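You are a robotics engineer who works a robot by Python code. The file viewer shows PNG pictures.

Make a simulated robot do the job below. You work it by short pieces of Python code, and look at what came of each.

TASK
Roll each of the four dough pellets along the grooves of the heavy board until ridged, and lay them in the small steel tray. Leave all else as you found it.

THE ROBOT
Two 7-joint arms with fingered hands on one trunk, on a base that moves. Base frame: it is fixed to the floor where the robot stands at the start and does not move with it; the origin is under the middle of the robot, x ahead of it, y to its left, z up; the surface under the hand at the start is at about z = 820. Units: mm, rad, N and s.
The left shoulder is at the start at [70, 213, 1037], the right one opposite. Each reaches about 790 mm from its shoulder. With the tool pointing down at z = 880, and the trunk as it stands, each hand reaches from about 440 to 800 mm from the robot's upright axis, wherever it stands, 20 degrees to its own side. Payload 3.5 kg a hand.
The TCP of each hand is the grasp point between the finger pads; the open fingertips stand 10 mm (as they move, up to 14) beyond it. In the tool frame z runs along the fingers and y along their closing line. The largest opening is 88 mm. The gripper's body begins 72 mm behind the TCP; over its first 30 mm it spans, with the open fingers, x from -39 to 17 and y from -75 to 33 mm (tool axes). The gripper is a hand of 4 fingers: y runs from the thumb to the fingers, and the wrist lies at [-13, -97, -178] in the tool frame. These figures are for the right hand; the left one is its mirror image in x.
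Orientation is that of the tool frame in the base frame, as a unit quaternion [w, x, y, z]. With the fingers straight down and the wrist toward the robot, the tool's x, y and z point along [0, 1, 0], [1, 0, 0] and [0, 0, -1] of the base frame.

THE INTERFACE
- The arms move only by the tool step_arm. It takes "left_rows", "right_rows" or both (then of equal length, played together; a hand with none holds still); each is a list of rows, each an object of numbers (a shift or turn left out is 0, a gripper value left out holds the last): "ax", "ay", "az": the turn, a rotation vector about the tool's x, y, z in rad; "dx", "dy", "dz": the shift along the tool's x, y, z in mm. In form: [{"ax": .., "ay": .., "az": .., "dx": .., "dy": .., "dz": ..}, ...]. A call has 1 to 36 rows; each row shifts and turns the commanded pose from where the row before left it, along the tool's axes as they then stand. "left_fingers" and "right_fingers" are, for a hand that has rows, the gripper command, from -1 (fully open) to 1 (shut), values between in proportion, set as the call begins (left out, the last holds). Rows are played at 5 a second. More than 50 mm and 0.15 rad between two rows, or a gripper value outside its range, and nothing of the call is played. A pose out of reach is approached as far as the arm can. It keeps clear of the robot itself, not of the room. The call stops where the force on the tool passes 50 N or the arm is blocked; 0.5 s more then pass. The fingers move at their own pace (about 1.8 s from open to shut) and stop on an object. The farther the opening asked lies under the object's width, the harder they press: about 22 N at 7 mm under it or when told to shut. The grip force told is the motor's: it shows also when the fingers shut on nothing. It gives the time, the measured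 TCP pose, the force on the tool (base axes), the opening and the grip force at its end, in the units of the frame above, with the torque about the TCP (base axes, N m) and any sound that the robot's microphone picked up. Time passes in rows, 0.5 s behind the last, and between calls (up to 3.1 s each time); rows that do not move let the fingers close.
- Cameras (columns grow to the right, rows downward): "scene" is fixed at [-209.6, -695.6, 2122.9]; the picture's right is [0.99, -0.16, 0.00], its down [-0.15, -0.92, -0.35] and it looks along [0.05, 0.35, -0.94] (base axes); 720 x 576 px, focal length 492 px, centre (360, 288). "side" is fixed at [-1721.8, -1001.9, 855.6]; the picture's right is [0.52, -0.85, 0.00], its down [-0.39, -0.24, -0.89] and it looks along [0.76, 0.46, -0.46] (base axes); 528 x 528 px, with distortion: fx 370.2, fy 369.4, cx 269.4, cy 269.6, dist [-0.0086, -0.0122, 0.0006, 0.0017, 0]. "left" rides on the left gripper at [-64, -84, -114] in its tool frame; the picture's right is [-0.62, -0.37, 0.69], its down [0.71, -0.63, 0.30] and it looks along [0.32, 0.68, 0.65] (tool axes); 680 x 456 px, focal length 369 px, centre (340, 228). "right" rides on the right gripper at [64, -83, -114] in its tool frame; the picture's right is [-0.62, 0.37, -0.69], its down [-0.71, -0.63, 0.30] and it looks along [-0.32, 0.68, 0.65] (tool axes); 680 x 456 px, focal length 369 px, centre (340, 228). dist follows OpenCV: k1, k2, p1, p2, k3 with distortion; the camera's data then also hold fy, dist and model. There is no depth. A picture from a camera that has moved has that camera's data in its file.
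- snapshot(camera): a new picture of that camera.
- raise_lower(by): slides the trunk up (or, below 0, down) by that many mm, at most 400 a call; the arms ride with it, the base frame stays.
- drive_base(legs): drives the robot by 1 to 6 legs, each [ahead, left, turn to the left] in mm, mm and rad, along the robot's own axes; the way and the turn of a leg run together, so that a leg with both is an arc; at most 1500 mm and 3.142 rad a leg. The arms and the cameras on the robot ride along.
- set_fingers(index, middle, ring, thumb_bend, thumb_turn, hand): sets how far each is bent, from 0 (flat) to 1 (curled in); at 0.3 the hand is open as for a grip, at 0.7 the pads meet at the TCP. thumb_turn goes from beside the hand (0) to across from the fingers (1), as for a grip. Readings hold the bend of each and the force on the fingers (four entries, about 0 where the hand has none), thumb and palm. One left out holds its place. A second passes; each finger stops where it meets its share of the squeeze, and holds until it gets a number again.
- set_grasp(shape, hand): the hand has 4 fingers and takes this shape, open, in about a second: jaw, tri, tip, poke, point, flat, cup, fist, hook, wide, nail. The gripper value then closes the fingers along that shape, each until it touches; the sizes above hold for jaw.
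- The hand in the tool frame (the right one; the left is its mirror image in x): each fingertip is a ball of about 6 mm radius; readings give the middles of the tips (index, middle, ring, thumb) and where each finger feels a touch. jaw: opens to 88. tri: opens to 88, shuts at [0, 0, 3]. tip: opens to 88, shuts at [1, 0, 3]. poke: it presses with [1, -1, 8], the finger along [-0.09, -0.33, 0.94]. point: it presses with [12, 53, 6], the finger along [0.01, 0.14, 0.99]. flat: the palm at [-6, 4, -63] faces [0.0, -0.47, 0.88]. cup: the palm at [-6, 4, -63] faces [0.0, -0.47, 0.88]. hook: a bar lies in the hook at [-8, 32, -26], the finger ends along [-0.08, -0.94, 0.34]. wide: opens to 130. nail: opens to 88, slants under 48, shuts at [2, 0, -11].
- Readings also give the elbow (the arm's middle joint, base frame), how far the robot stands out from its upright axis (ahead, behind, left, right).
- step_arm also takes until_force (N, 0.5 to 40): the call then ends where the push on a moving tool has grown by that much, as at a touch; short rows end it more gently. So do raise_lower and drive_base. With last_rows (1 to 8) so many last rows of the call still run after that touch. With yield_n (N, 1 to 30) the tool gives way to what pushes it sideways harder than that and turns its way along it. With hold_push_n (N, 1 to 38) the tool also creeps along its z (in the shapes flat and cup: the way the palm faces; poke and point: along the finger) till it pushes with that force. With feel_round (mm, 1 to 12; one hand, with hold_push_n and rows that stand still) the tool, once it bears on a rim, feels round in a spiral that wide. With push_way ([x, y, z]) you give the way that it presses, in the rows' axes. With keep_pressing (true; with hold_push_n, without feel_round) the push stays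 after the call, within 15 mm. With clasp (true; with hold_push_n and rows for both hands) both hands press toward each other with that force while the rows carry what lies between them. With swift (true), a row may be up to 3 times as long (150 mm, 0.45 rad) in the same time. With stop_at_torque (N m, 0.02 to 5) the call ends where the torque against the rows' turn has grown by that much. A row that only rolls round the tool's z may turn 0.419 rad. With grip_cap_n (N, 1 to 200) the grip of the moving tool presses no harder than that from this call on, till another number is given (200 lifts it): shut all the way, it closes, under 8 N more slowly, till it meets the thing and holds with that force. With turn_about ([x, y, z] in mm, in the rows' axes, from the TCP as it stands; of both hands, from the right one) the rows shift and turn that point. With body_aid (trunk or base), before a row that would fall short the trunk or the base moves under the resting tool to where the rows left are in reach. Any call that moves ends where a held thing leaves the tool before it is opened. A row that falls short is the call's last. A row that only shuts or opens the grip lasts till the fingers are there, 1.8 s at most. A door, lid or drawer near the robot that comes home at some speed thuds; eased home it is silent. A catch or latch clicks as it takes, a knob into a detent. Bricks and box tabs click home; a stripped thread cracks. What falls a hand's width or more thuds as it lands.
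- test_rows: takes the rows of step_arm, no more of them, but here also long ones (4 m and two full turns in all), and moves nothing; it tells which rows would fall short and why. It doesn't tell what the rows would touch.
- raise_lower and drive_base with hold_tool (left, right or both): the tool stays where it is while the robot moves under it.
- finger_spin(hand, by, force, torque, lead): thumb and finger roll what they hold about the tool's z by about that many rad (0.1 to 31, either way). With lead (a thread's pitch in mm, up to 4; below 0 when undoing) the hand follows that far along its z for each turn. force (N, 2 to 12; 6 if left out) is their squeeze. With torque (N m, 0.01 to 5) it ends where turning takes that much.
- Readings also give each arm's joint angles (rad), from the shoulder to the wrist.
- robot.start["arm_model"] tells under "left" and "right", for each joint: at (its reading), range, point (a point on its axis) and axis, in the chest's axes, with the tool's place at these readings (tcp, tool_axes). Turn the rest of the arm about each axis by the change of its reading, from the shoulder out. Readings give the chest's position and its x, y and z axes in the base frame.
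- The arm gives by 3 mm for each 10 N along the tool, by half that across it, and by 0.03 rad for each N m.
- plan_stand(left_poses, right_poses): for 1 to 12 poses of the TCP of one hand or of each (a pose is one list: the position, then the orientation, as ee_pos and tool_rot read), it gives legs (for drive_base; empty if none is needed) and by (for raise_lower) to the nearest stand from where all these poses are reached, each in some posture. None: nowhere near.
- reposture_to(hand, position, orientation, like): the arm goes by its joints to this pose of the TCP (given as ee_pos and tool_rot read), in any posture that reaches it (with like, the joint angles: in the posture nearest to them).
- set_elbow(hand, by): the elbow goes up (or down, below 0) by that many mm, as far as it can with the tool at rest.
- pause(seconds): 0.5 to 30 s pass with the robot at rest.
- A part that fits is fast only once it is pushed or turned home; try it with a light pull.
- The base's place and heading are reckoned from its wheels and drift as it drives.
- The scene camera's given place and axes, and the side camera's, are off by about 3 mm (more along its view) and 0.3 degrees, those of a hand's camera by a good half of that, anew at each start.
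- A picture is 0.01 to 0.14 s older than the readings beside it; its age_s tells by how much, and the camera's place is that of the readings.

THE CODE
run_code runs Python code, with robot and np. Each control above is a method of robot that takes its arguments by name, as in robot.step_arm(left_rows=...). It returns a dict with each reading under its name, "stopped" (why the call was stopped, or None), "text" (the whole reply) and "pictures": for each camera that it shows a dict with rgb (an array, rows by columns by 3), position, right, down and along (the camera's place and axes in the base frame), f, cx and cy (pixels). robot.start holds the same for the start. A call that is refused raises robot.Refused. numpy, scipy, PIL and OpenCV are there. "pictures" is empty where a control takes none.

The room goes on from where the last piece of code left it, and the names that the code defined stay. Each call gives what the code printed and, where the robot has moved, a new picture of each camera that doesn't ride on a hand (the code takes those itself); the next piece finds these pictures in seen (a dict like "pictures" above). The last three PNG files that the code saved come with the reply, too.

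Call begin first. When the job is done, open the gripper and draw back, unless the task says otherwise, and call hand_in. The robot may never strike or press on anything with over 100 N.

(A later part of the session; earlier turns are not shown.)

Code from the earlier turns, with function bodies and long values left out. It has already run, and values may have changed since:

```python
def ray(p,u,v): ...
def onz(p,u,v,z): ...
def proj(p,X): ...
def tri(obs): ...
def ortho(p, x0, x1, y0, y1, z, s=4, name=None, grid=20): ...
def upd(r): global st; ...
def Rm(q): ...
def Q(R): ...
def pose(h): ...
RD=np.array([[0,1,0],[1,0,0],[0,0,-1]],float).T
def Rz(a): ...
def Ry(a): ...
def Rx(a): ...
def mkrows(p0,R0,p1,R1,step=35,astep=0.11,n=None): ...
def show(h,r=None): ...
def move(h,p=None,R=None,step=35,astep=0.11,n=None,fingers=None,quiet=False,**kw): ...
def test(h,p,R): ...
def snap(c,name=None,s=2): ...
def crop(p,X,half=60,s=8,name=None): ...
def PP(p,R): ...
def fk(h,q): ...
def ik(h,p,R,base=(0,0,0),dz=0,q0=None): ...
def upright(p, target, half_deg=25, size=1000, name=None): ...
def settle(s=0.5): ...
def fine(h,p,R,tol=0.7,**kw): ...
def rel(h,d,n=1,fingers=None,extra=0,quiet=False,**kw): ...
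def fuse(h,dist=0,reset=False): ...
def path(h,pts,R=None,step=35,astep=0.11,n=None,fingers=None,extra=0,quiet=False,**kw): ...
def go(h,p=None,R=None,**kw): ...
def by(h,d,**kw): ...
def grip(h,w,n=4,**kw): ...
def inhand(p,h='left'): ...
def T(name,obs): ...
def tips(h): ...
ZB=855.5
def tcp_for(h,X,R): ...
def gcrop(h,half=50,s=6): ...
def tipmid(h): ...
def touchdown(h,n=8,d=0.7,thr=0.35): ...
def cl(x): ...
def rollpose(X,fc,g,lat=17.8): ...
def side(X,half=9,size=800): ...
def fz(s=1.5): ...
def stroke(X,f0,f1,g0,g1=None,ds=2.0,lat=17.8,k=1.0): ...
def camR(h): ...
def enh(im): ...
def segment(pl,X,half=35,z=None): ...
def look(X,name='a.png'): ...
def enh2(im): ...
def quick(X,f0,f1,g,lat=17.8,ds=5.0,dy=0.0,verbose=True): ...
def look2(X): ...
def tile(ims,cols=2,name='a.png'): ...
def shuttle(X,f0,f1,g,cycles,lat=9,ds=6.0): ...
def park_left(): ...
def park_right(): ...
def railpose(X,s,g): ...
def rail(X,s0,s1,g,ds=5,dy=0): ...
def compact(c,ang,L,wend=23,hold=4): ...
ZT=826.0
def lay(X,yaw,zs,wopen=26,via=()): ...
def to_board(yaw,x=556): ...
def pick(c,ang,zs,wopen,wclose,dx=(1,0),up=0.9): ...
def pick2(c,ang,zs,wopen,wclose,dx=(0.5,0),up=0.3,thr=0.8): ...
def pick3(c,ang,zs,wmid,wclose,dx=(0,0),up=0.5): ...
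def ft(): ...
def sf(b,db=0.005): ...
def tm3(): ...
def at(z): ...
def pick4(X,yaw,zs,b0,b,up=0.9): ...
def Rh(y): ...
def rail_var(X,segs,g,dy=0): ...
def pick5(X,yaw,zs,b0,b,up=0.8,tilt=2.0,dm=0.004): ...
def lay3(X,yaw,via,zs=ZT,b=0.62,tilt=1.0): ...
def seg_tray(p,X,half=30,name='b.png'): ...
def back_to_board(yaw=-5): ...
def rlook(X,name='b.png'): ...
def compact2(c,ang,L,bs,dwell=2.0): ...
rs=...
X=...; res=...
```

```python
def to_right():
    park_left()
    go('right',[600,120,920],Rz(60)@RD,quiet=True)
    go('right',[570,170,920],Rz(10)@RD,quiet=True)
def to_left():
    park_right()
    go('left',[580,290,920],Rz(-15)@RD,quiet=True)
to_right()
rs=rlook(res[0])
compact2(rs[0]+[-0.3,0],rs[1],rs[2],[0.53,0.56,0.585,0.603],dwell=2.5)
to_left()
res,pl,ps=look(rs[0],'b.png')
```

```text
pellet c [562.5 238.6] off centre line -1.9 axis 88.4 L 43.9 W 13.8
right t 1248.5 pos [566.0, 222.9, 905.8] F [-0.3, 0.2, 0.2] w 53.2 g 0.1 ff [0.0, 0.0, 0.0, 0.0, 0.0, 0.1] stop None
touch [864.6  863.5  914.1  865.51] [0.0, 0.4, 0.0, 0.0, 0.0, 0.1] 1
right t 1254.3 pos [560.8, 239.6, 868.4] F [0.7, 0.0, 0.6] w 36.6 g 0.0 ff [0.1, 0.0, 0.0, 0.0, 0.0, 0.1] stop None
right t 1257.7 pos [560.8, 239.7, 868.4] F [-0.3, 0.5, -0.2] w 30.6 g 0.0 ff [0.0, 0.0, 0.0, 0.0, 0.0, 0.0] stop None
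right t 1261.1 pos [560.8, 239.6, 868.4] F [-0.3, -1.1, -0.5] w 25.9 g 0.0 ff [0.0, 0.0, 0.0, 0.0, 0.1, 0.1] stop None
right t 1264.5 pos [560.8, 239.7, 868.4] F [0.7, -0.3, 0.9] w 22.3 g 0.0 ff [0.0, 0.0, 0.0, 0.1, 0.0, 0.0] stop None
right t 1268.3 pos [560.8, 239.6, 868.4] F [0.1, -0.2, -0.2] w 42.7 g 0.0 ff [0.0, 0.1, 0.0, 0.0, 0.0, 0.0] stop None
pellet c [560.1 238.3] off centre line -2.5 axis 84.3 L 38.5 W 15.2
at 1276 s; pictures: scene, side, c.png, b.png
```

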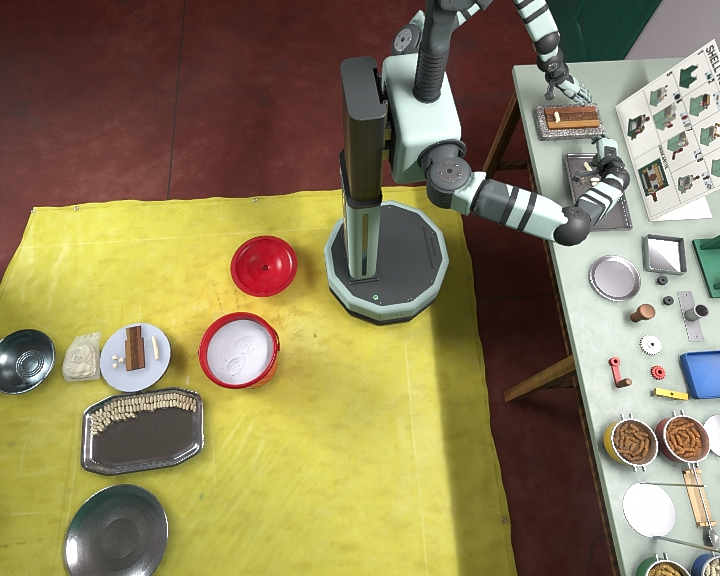

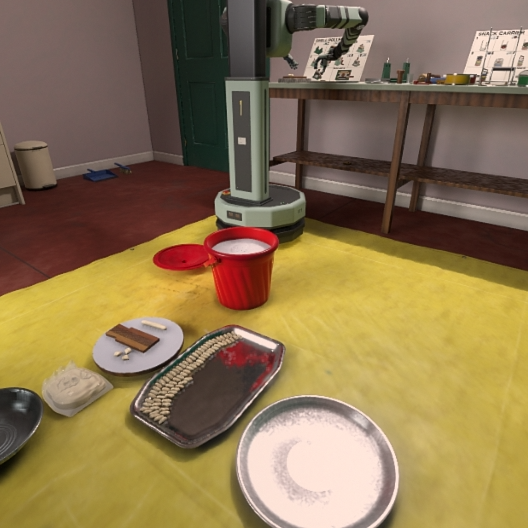

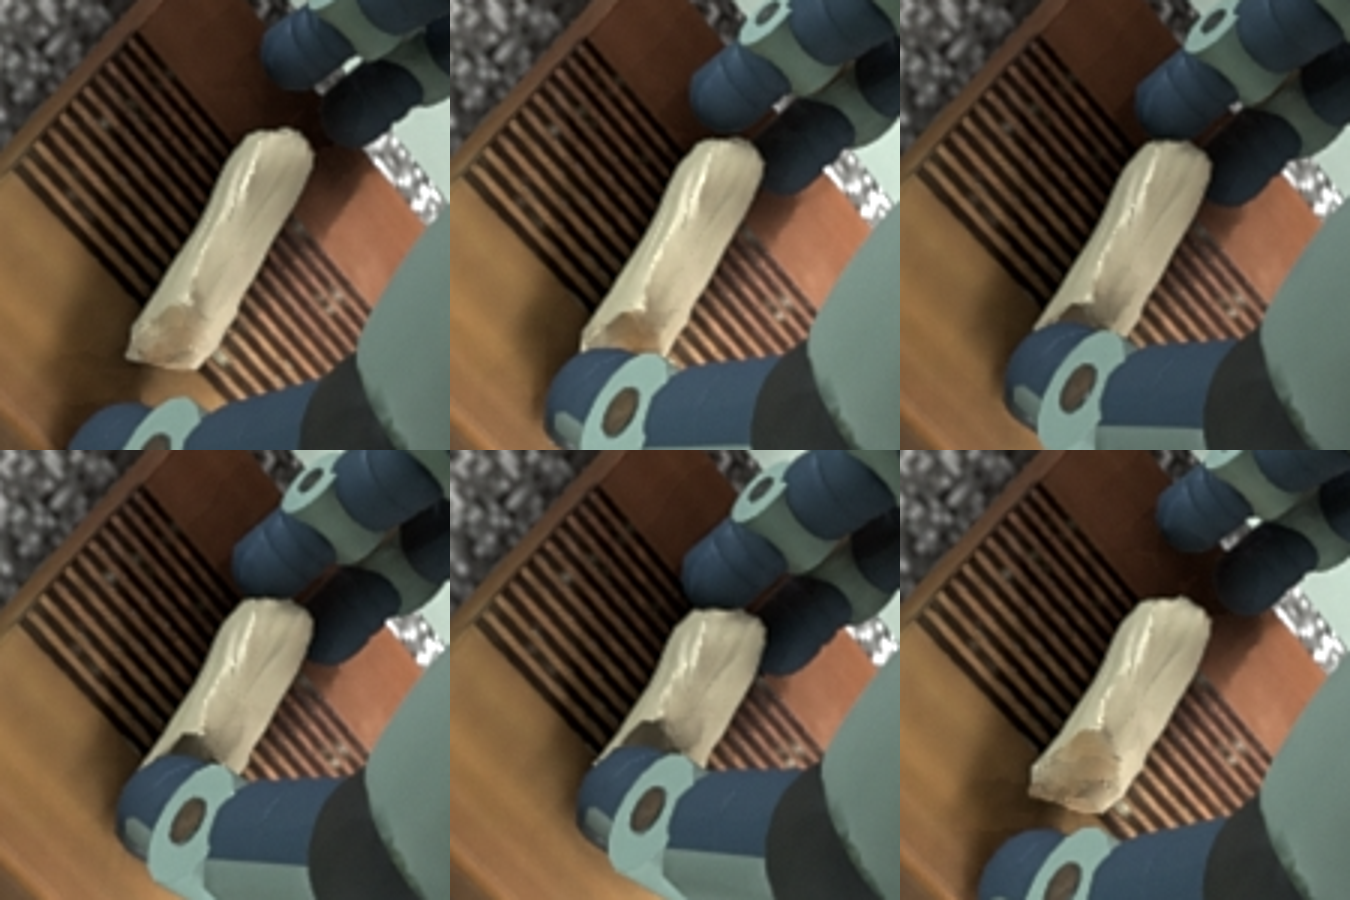

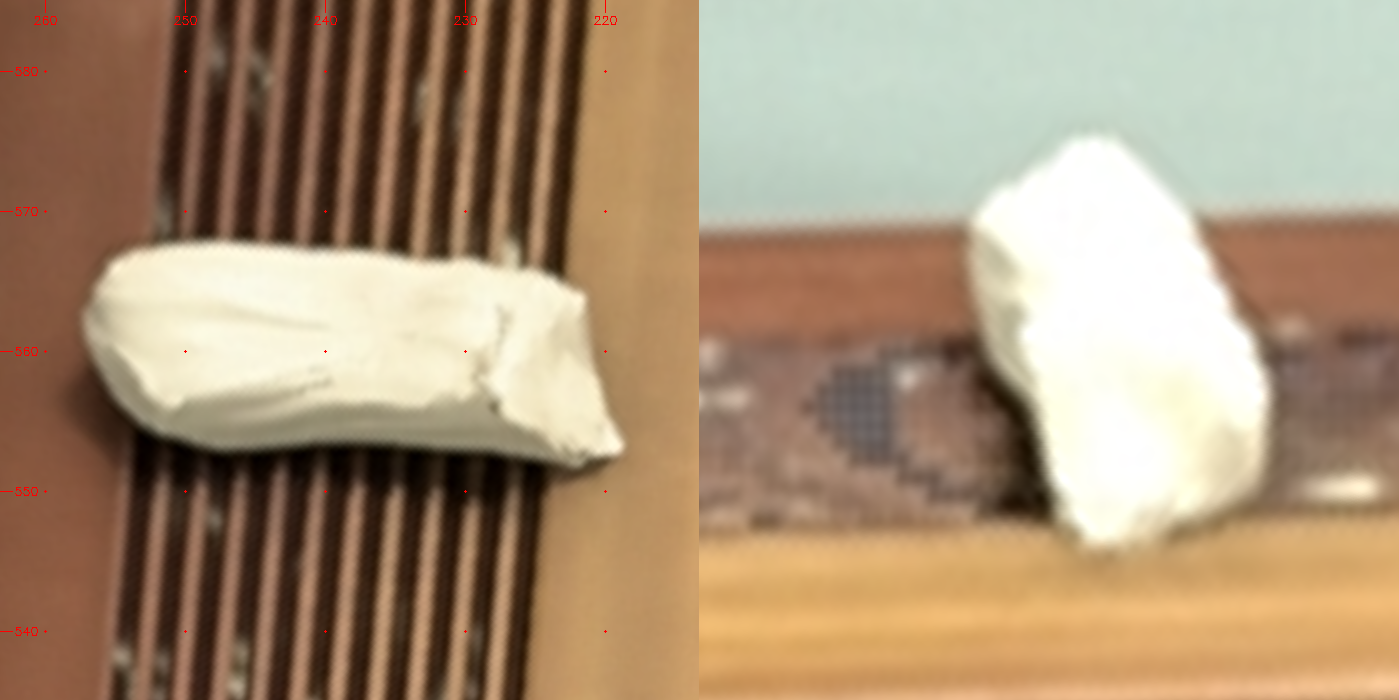

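```python
X=rail(res[0]+[0,5],78,12,10.3,ds=10,dy=1)
res,pl,ps=look(X-[0,5],'b.png')
if res is not None and res[0][0]<642 and abs(res[1]-85)<20:
    X=rail(res[0]+[0,-4],10,72,9.3,ds=10,dy=0.5)
    res,pl,ps=look(X+[0,4])
    to_right();sf(0.595)
    rs=rlook(res[0])
    if rs is not None and 34<rs[2]<48:
        r=pick5(rs[0]+[-0.3,1.0],rs[1]-90,ZB+0.7,0.65,0.674)
```

```text
F [-0.7, -0.8, -0.9] [0.0, 0.0, 0.0, 0.1, 0.0, 0.1] [2.2 1.  0.6] None
pellet c [628.4 234.5] off centre line -0.2 axis 81.4 L 41.4 W 14.9
F [-0.4, 0.3, 0.3] [0.1, 0.0, 0.0, 0.1, 0.1, 0.0] [-1.1 -2.4  0.5] None
pellet c [573.1 239.6] off centre line 0.1 axis 86.2 L 41.4 W 16.0
right t 1298.5 pos [570.4, 169.1, 921.5] F [-0.6, -0.9, 0.6] w 26.9 g 0.0 ff [0.1, 0.1, 0.0, 0.0, 0.0, 0.0] stop None
pellet c [574.1 236.7] off centre line -2.8 axis 88.2 L 44.4 W 16.1
touch [863.25 863.5  914.21 865.63] [0.4, 0.0, 0.0, 0.1, 0.0, 0.0] 3
right t 1306.7 pos [574.6, 236.7, 868.4] F [-0.4, -0.6, 0.4] w 11.3 g 0.1 ff [0.0, 0.1, 0.0, 0.1, 0.0, 0.0] stop None
right t 1307.5 pos [574.6, 236.7, 868.5] F [-0.7, -0.9, -0.5] w 5.9 g 0.1 ff [0.0, 0.0, 0.0, 0.1, 0.0, 0.1] stop None
fingers [0.66, 0.67, 0.95, 0.65, 1.0] [[3.9, 8.5, 4.5], [-9.1, 10.2, 3.0], [-21.2, -5.4, -46.8], [2.1, -11.4, 2.2]] [('right_gripper_width', 5.9)]
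[863.32 864.76 915.06 866.31]
right t 1308.9 pos [574.9, 237.9, 878.1] F [-0.4, 0.1, 0.1] w 5.8 g 0.1 ff [0.0, 0.0, 0.0, 0.0, 0.0, 0.1] stop None
   est [575.6 238.2 878.1]
at 1309 s; pictures: scene, side, a.png, b.png, c.png
```

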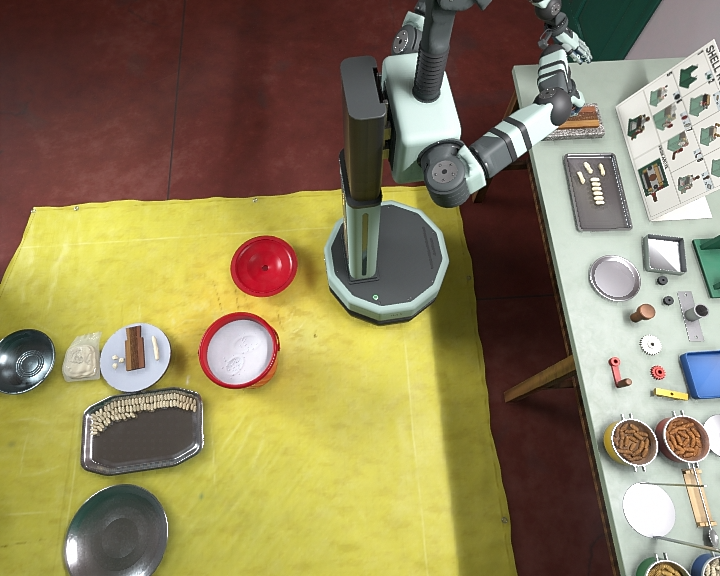

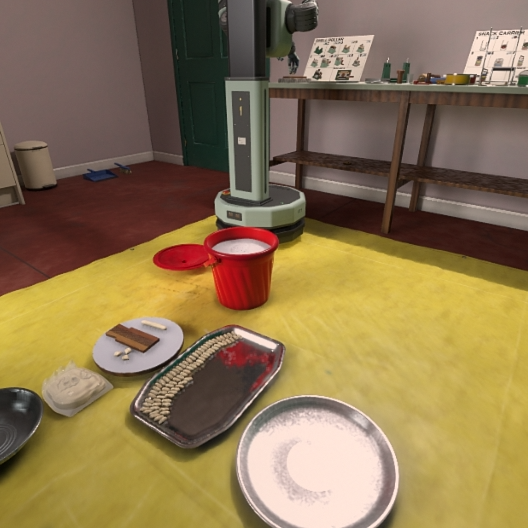

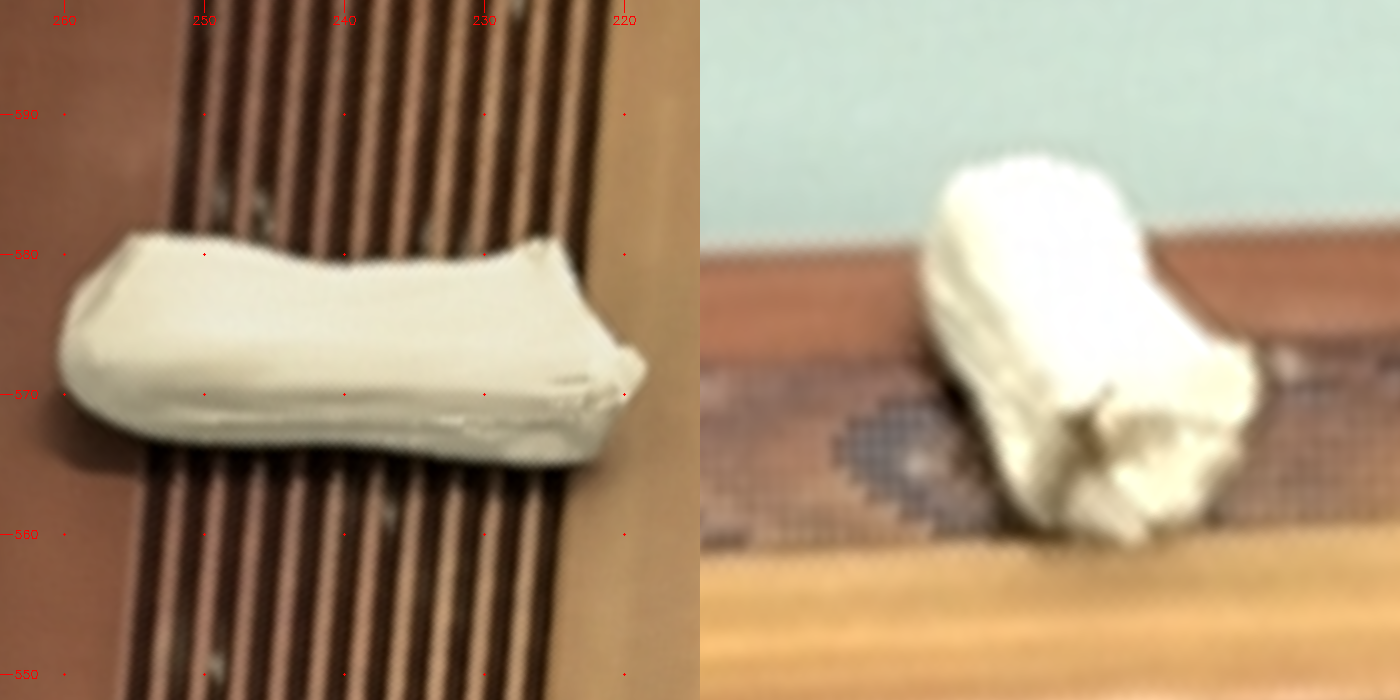

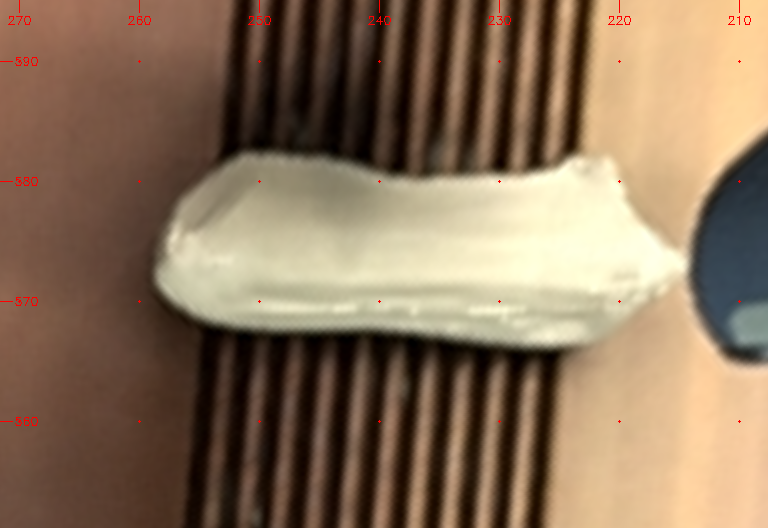

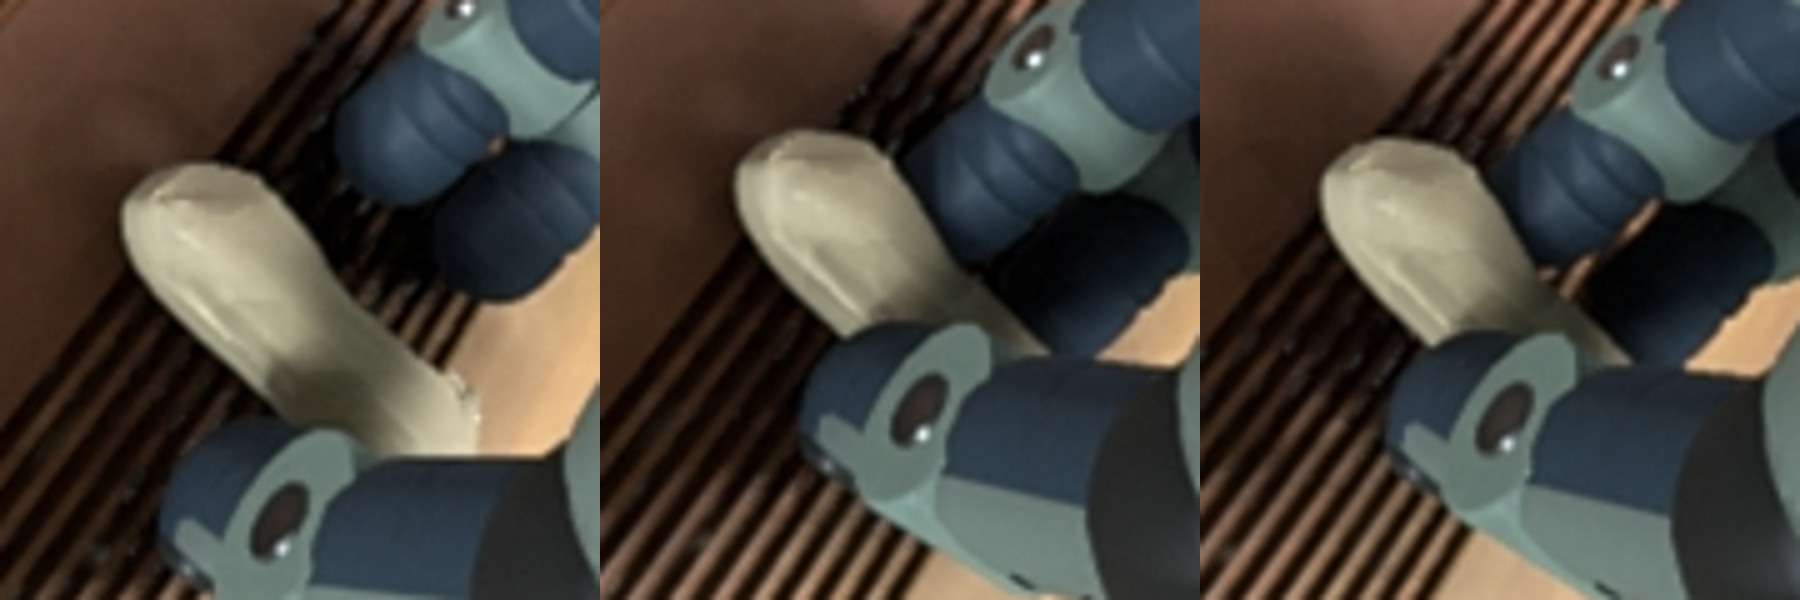

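```python
upd(robot.set_fingers(thumb_bend=0.675,hand='right'));show('right')
lay3([579,-35],-6,[([574,195,880],Rz(-3)@Ry(2)@RD,15),([580,85,870],Rz(-5)@Ry(2)@RD,18),([579,0,866],Rz(-6)@Ry(2)@RD,18)])
go('right',[672,25,874],Rz(-6)@RD,extra=2,quiet=True)
p=snap('right');seg_tray(p,[659,47])
```

```text
right t 1309.8 pos [574.8, 238.1, 878.0] F [0.4, 0.0, 0.6] w 5.3 g 0.1 ff [0.0, 0.0, 0.0, 0.0, 0.0, 0.0] stop None
right t 1316.8 pos [578.5, -33.8, 839.0] F [0.5, -0.5, 0.2] w 5.3 g 0.1 ff [0.0, 0.0, 0.0, 0.0, 0.0, 0.0] stop None
   est [579.7 -34.  838.8]
right t 1318.0 pos [579.3, -33.3, 839.2] F [-0.9, 0.4, -0.3] w 16.2 g 0.1 ff [0.1, 0.0, 0.0, 0.1, 0.0, 0.0] stop None
at 1321 s; pictures: scene, side, c.png, b.png
```

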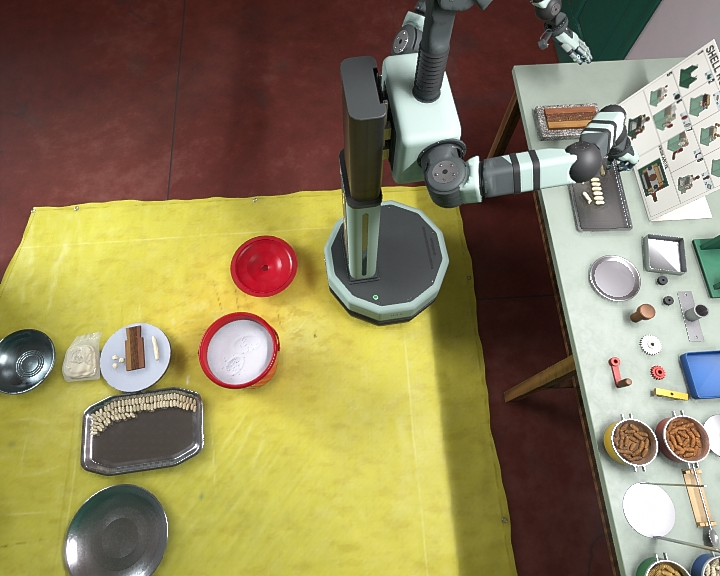

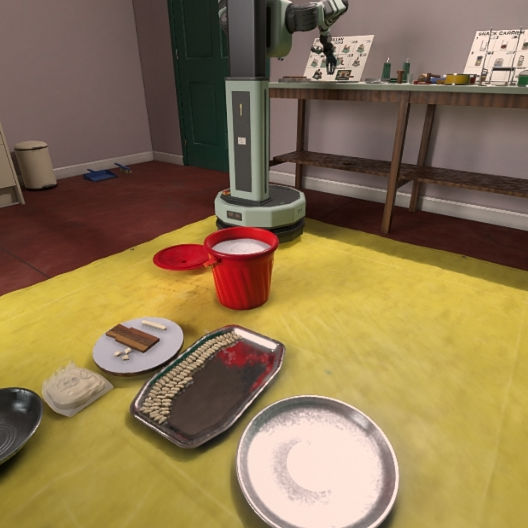

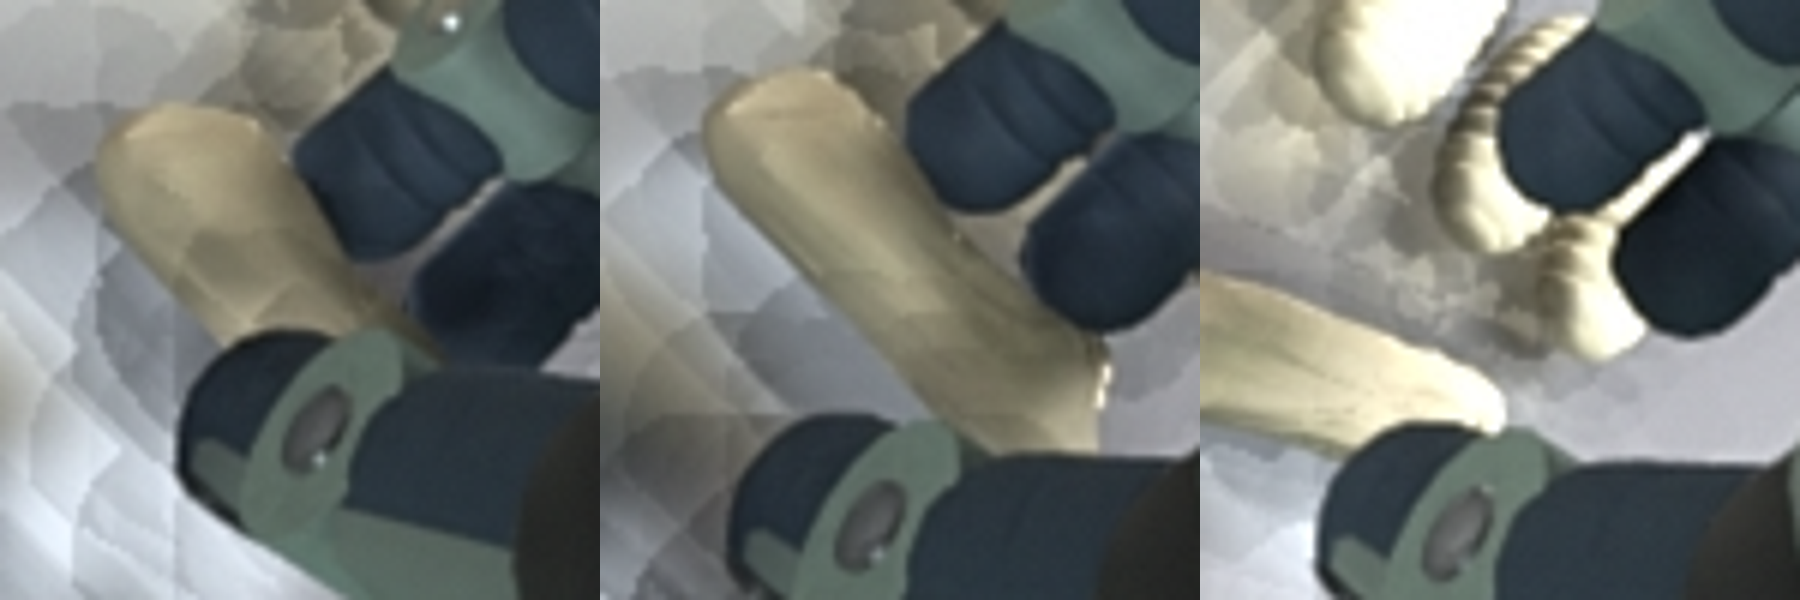

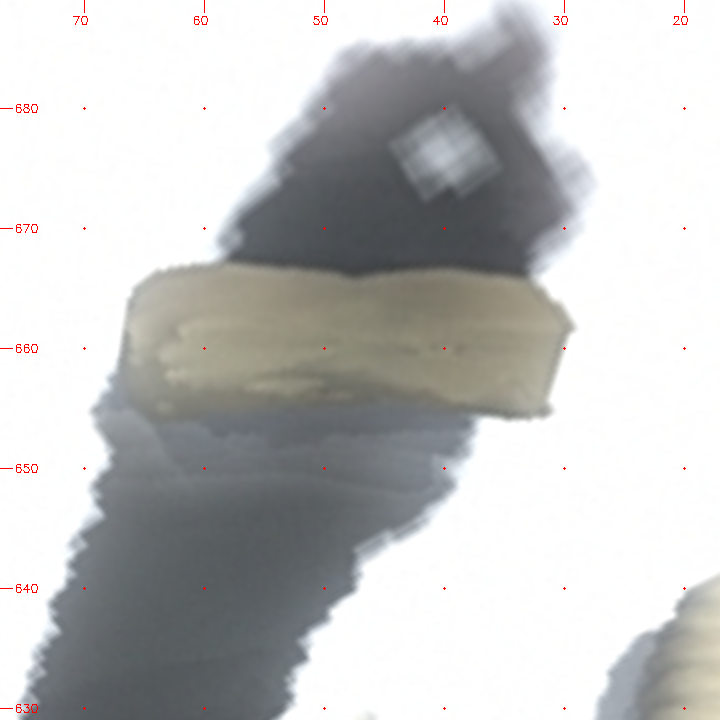

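```python
r=pick5([660.3,47.8],-1,ZT-0.5,0.65,0.676)
```

```text
touch [830.03 831.22 881.65 833.15] [0.1, 0.0, 0.0, 0.0, 0.0, 0.0] 6
right t 1328.6 pos [662.2, 49.9, 836.8] F [-0.2, 0.6, 0.5] w 11.0 g 0.1 ff [0.1, 0.0, 0.0, 0.0, 0.0, 0.1] stop None
right t 1329.5 pos [662.1, 49.8, 836.7] F [-0.3, -0.5, 0.1] w 6.0 g 0.0 ff [0.0, 0.0, 0.1, 0.1, 0.0, 0.1] stop None
fingers [0.66, 0.67, 0.95, 0.66, 1.0] [[5.2, 9.6, 3.9], [-8.8, 8.3, 4.2], [-21.2, -5.4, -46.8], [1.9, -10.8, 2.6]] [('right_gripper_width', 6.0)]
[831.23 830.97 882.37 833.18]
right t 1331.1 pos [662.6, 48.6, 845.5] F [0.6, -0.8, -0.6] w 5.7 g 0.0 ff [0.0, 0.0, 0.0, 0.0, 0.0, 0.0] stop None
   est [662.   49.2 845.4]
at 1331 s; pictures: scene, side, c.png
```

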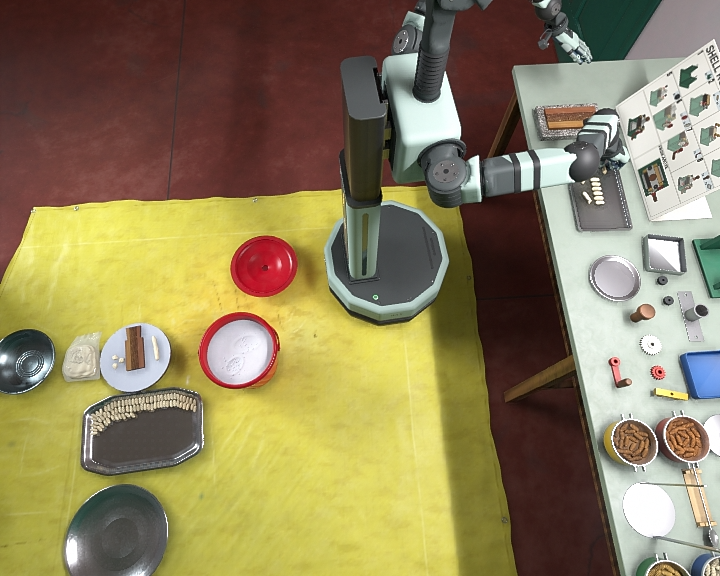

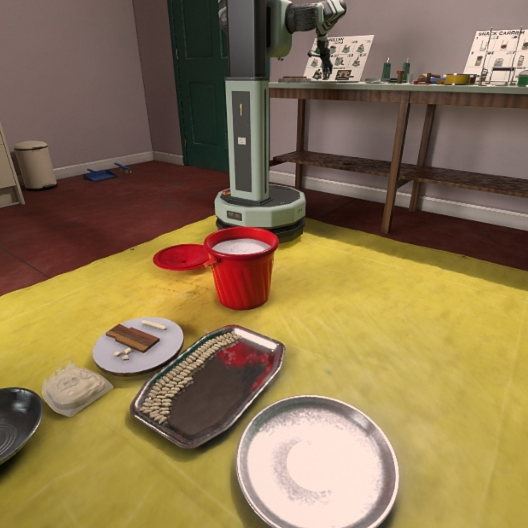

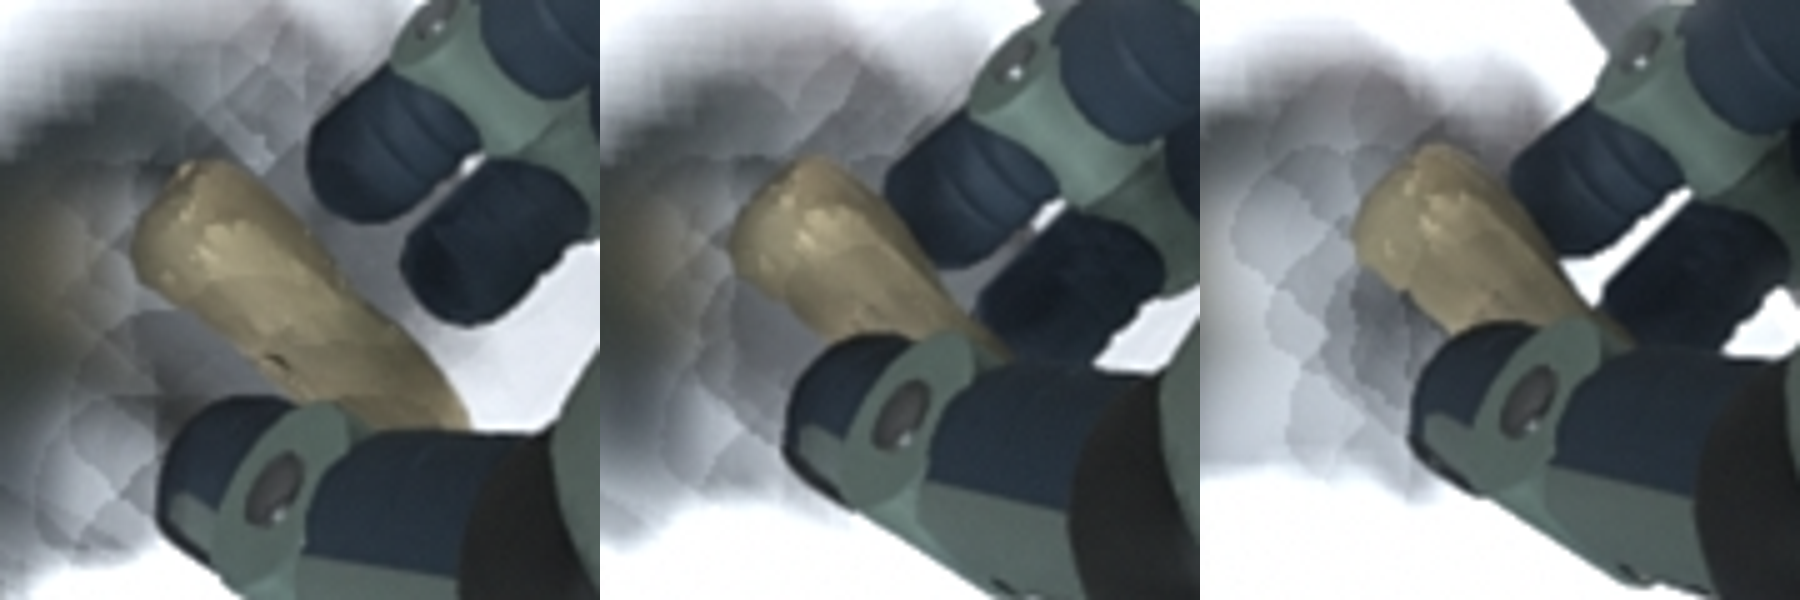

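```python
ims=[gcrop('right',60,5)]
upd(robot.set_fingers(middle=0.688,hand='right'));show('right');ims.append(gcrop('right',60,5))
by('right',[0,0,6],step=3,quiet=True);settle(3);ims.append(gcrop('right',60,5));ft()
tile(ims,3,'c.png')
```

```text
right t 1332.0 pos [662.6, 48.4, 845.5] F [0.3, -0.5, 0.0] w 5.7 g 0.0 ff [0.1, 0.1, 0.0, 0.0, 0.0, 0.1] stop None
fingers [0.66, 0.67, 0.95, 0.67, 1.0] [[5.2, 9.6, 3.9], [-9.6, 8.2, 4.2], [-21.2, -5.4, -46.8], [1.9, -10.8, 2.6]] [('right_gripper_width', 5.7)]
at 1336 s; pictures: scene, side, c.png
```

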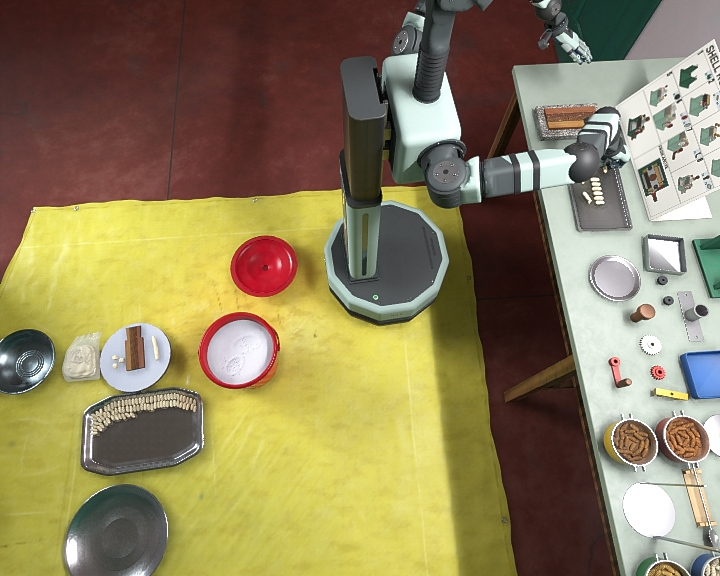

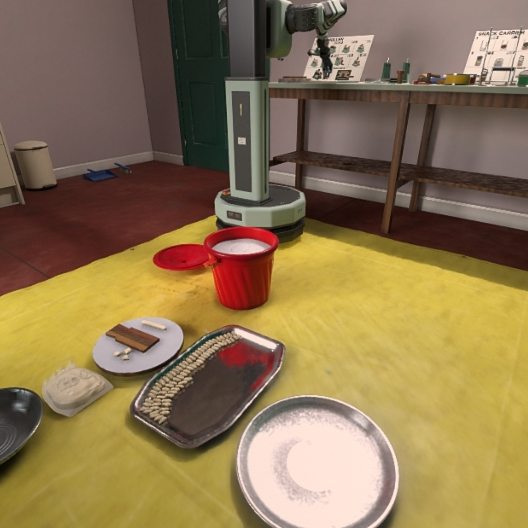

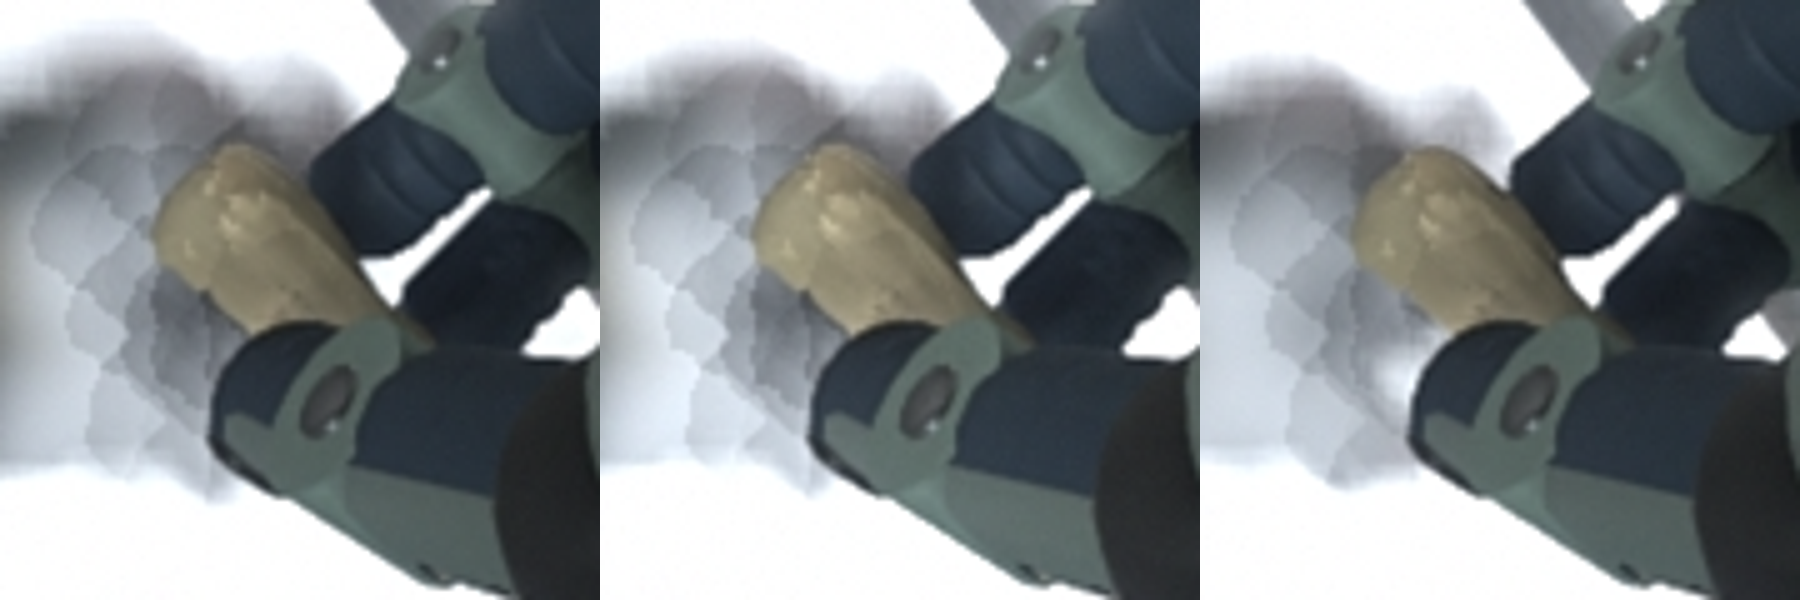

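```python
back_to_board()
rs=rlook([557,241])
if rs is not None and 33<rs[2]<48 and abs(rs[1]-88)<15:
    compact2(rs[0]+[-0.3,0],rs[1],rs[2],[0.55,0.575,0.595,0.608],dwell=2.2)
    rs=rlook(rs[0])
```

```text
right t 1343.3 pos [559.4, 242.9, 868.9] F [-0.6, 0.5, 0.2] w 5.7 g 0.0 ff [0.1, 0.0, 0.0, 0.1, 0.1, 0.0] stop None
   est [558.5 242.2 868.9]
right t 1344.6 pos [559.3, 242.9, 868.8] F [0.3, -0.4, -0.2] w 19.2 g 0.1 ff [0.1, 0.1, 0.0, 0.0, 0.0, 0.0] stop None
pellet c [558.6 240.6] off centre line -0.3 axis 81.8 L 38.9 W 14.7
right t 1351.4 pos [564.1, 225.5, 904.1] F [-0.6, -0.3, -0.1] w 42.0 g 0.1 ff [0.1, 0.0, 0.0, 0.1, 0.0, 0.0] stop None
touch [862.25 863.22 913.49 865.56] [0.5, 0.1, 0.0, 0.1, 0.0, 0.0] 4
right t 1358.9 pos [557.5, 239.5, 868.2] F [0.3, 0.6, -0.2] w 34.0 g 0.1 ff [0.0, 0.1, 0.0, 0.0, 0.1, 0.0] stop None
right t 1361.9 pos [557.5, 239.4, 868.2] F [0.4, 0.0, -0.7] w 28.4 g 0.0 ff [0.0, 0.1, 0.0, 0.1, 0.0, 0.0] stop None
right t 1365.0 pos [557.5, 239.4, 868.2] F [-0.6, 0.4, 0.3] w 23.2 g 0.1 ff [0.0, 0.0, 0.0, 0.0, 0.0, 0.0] stop None
right t 1368.1 pos [557.5, 239.4, 868.2] F [-0.3, 0.8, 0.4] w 20.7 g 0.1 ff [0.0, 0.0, 0.0, 0.1, 0.1, 0.0] stop None
right t 1371.6 pos [557.5, 239.4, 868.2] F [-0.5, -0.1, -0.4] w 37.7 g 0.0 ff [0.0, 0.1, 0.0, 0.0, 0.1, 0.1] stop None
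pellet c [560.1 239.5] off centre line -1.2 axis 80.7 L 32.0 W 16.2
at 1377 s; pictures: scene, side, c.png, b.png
```

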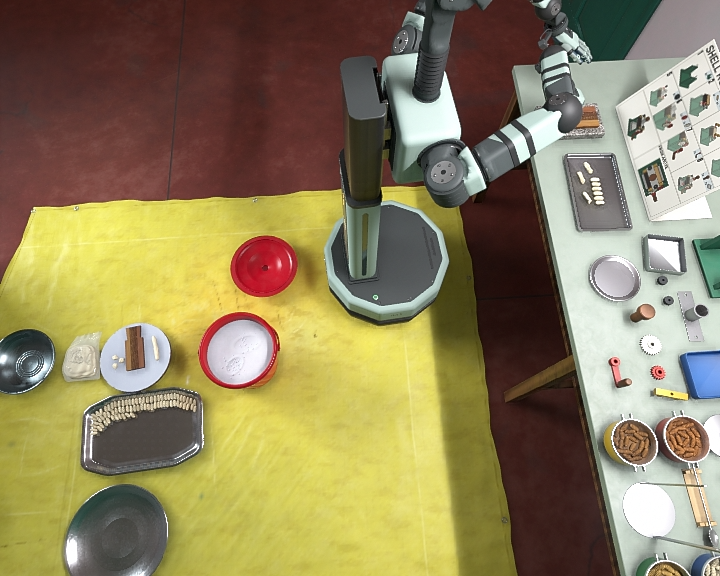

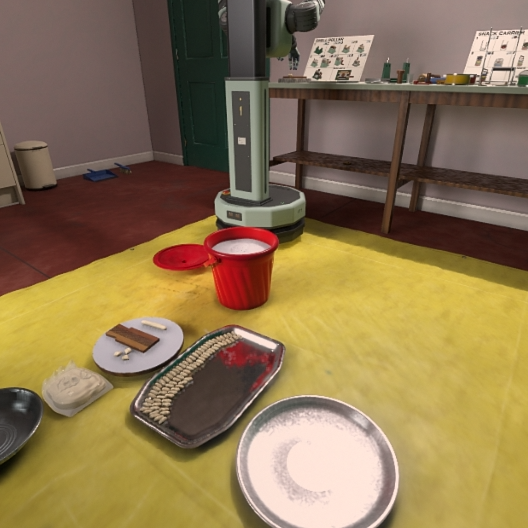

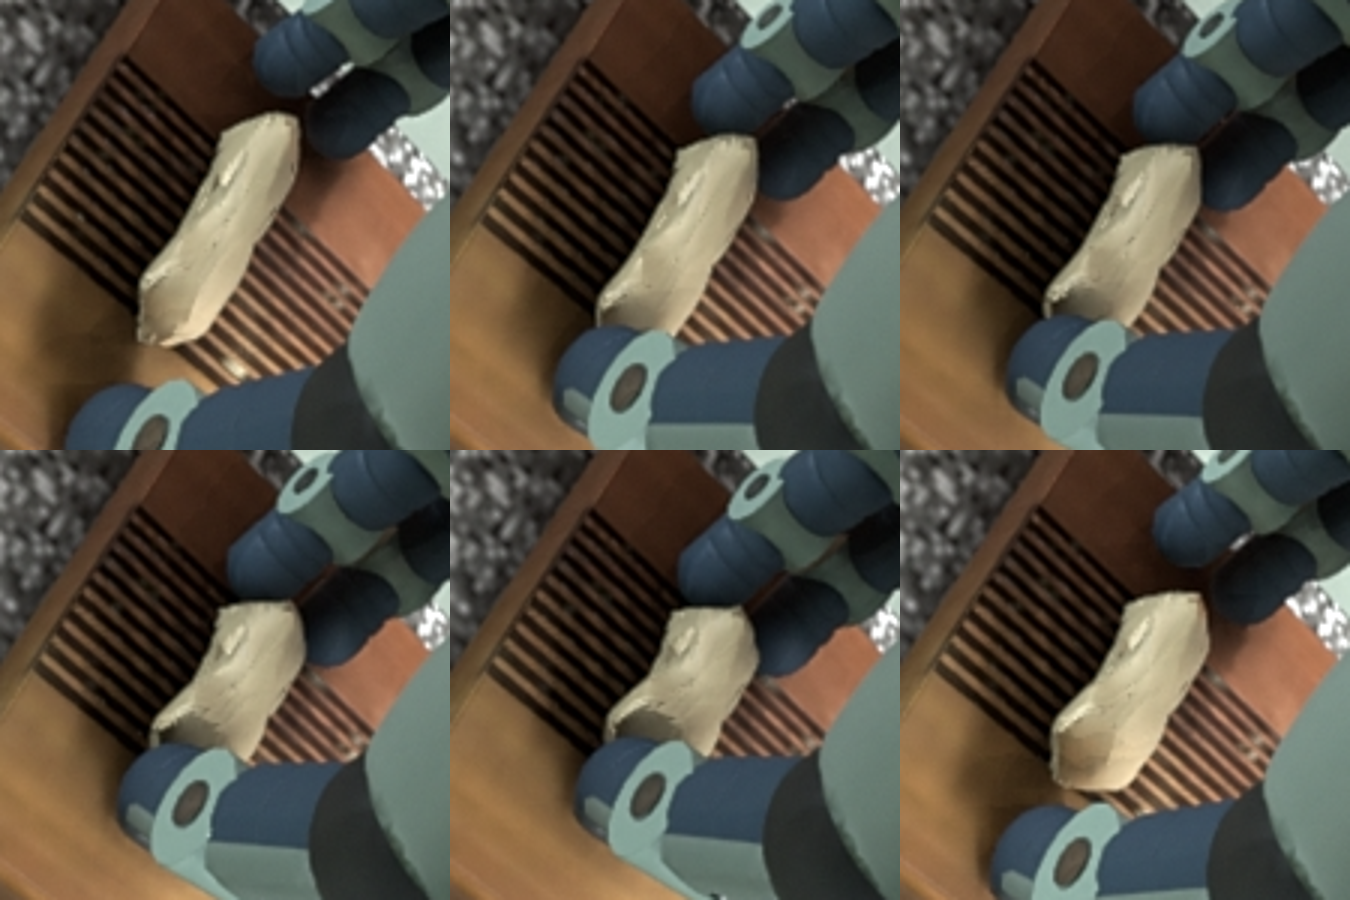

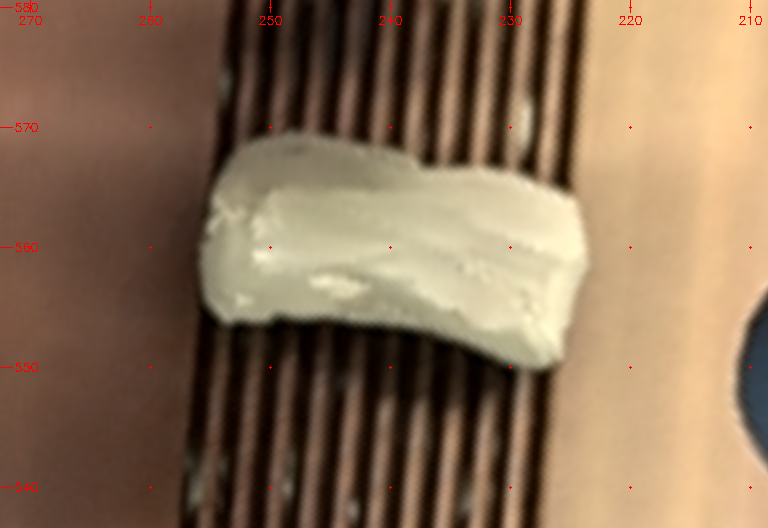

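```python
to_left()
res,pl,ps=look(rs[0])
X=rail(res[0],80,9,7.0,ds=10,dy=0)
res,pl,ps=look(X,'b.png')
if res is not None and res[0][0]<642 and abs(res[1]-85)<20:
    X=rail(res[0],8,76,5.8,ds=10,dy=float(np.clip(cl(res[0][0])-res[0][1],-1.5,1.5)))
    res,pl,ps=look(X)
```

```text
pellet c [556.5 239.8] off centre line -1.3 axis 77.0 L 35.2 W 16.5
F [-0.5, -0.2, 0.9] [0.0, 0.1, 0.0, 0.0, 0.0, 0.0] [ 1.8 -1.5  1.6] None
pellet c [635.  232.1] off centre line -2.0 axis 73.7 L 40.0 W 17.6
F [0.4, 0.2, 2.1] [0.0, 0.0, 0.0, 0.0, 0.0, 0.1] [-1.4 -1.2  0.3] None
pellet c [561.7 241.7] off centre line 1.1 axis 89.9 L 40.4 W 14.6
at 1399 s; pictures: scene, side, b.png, a.png
```

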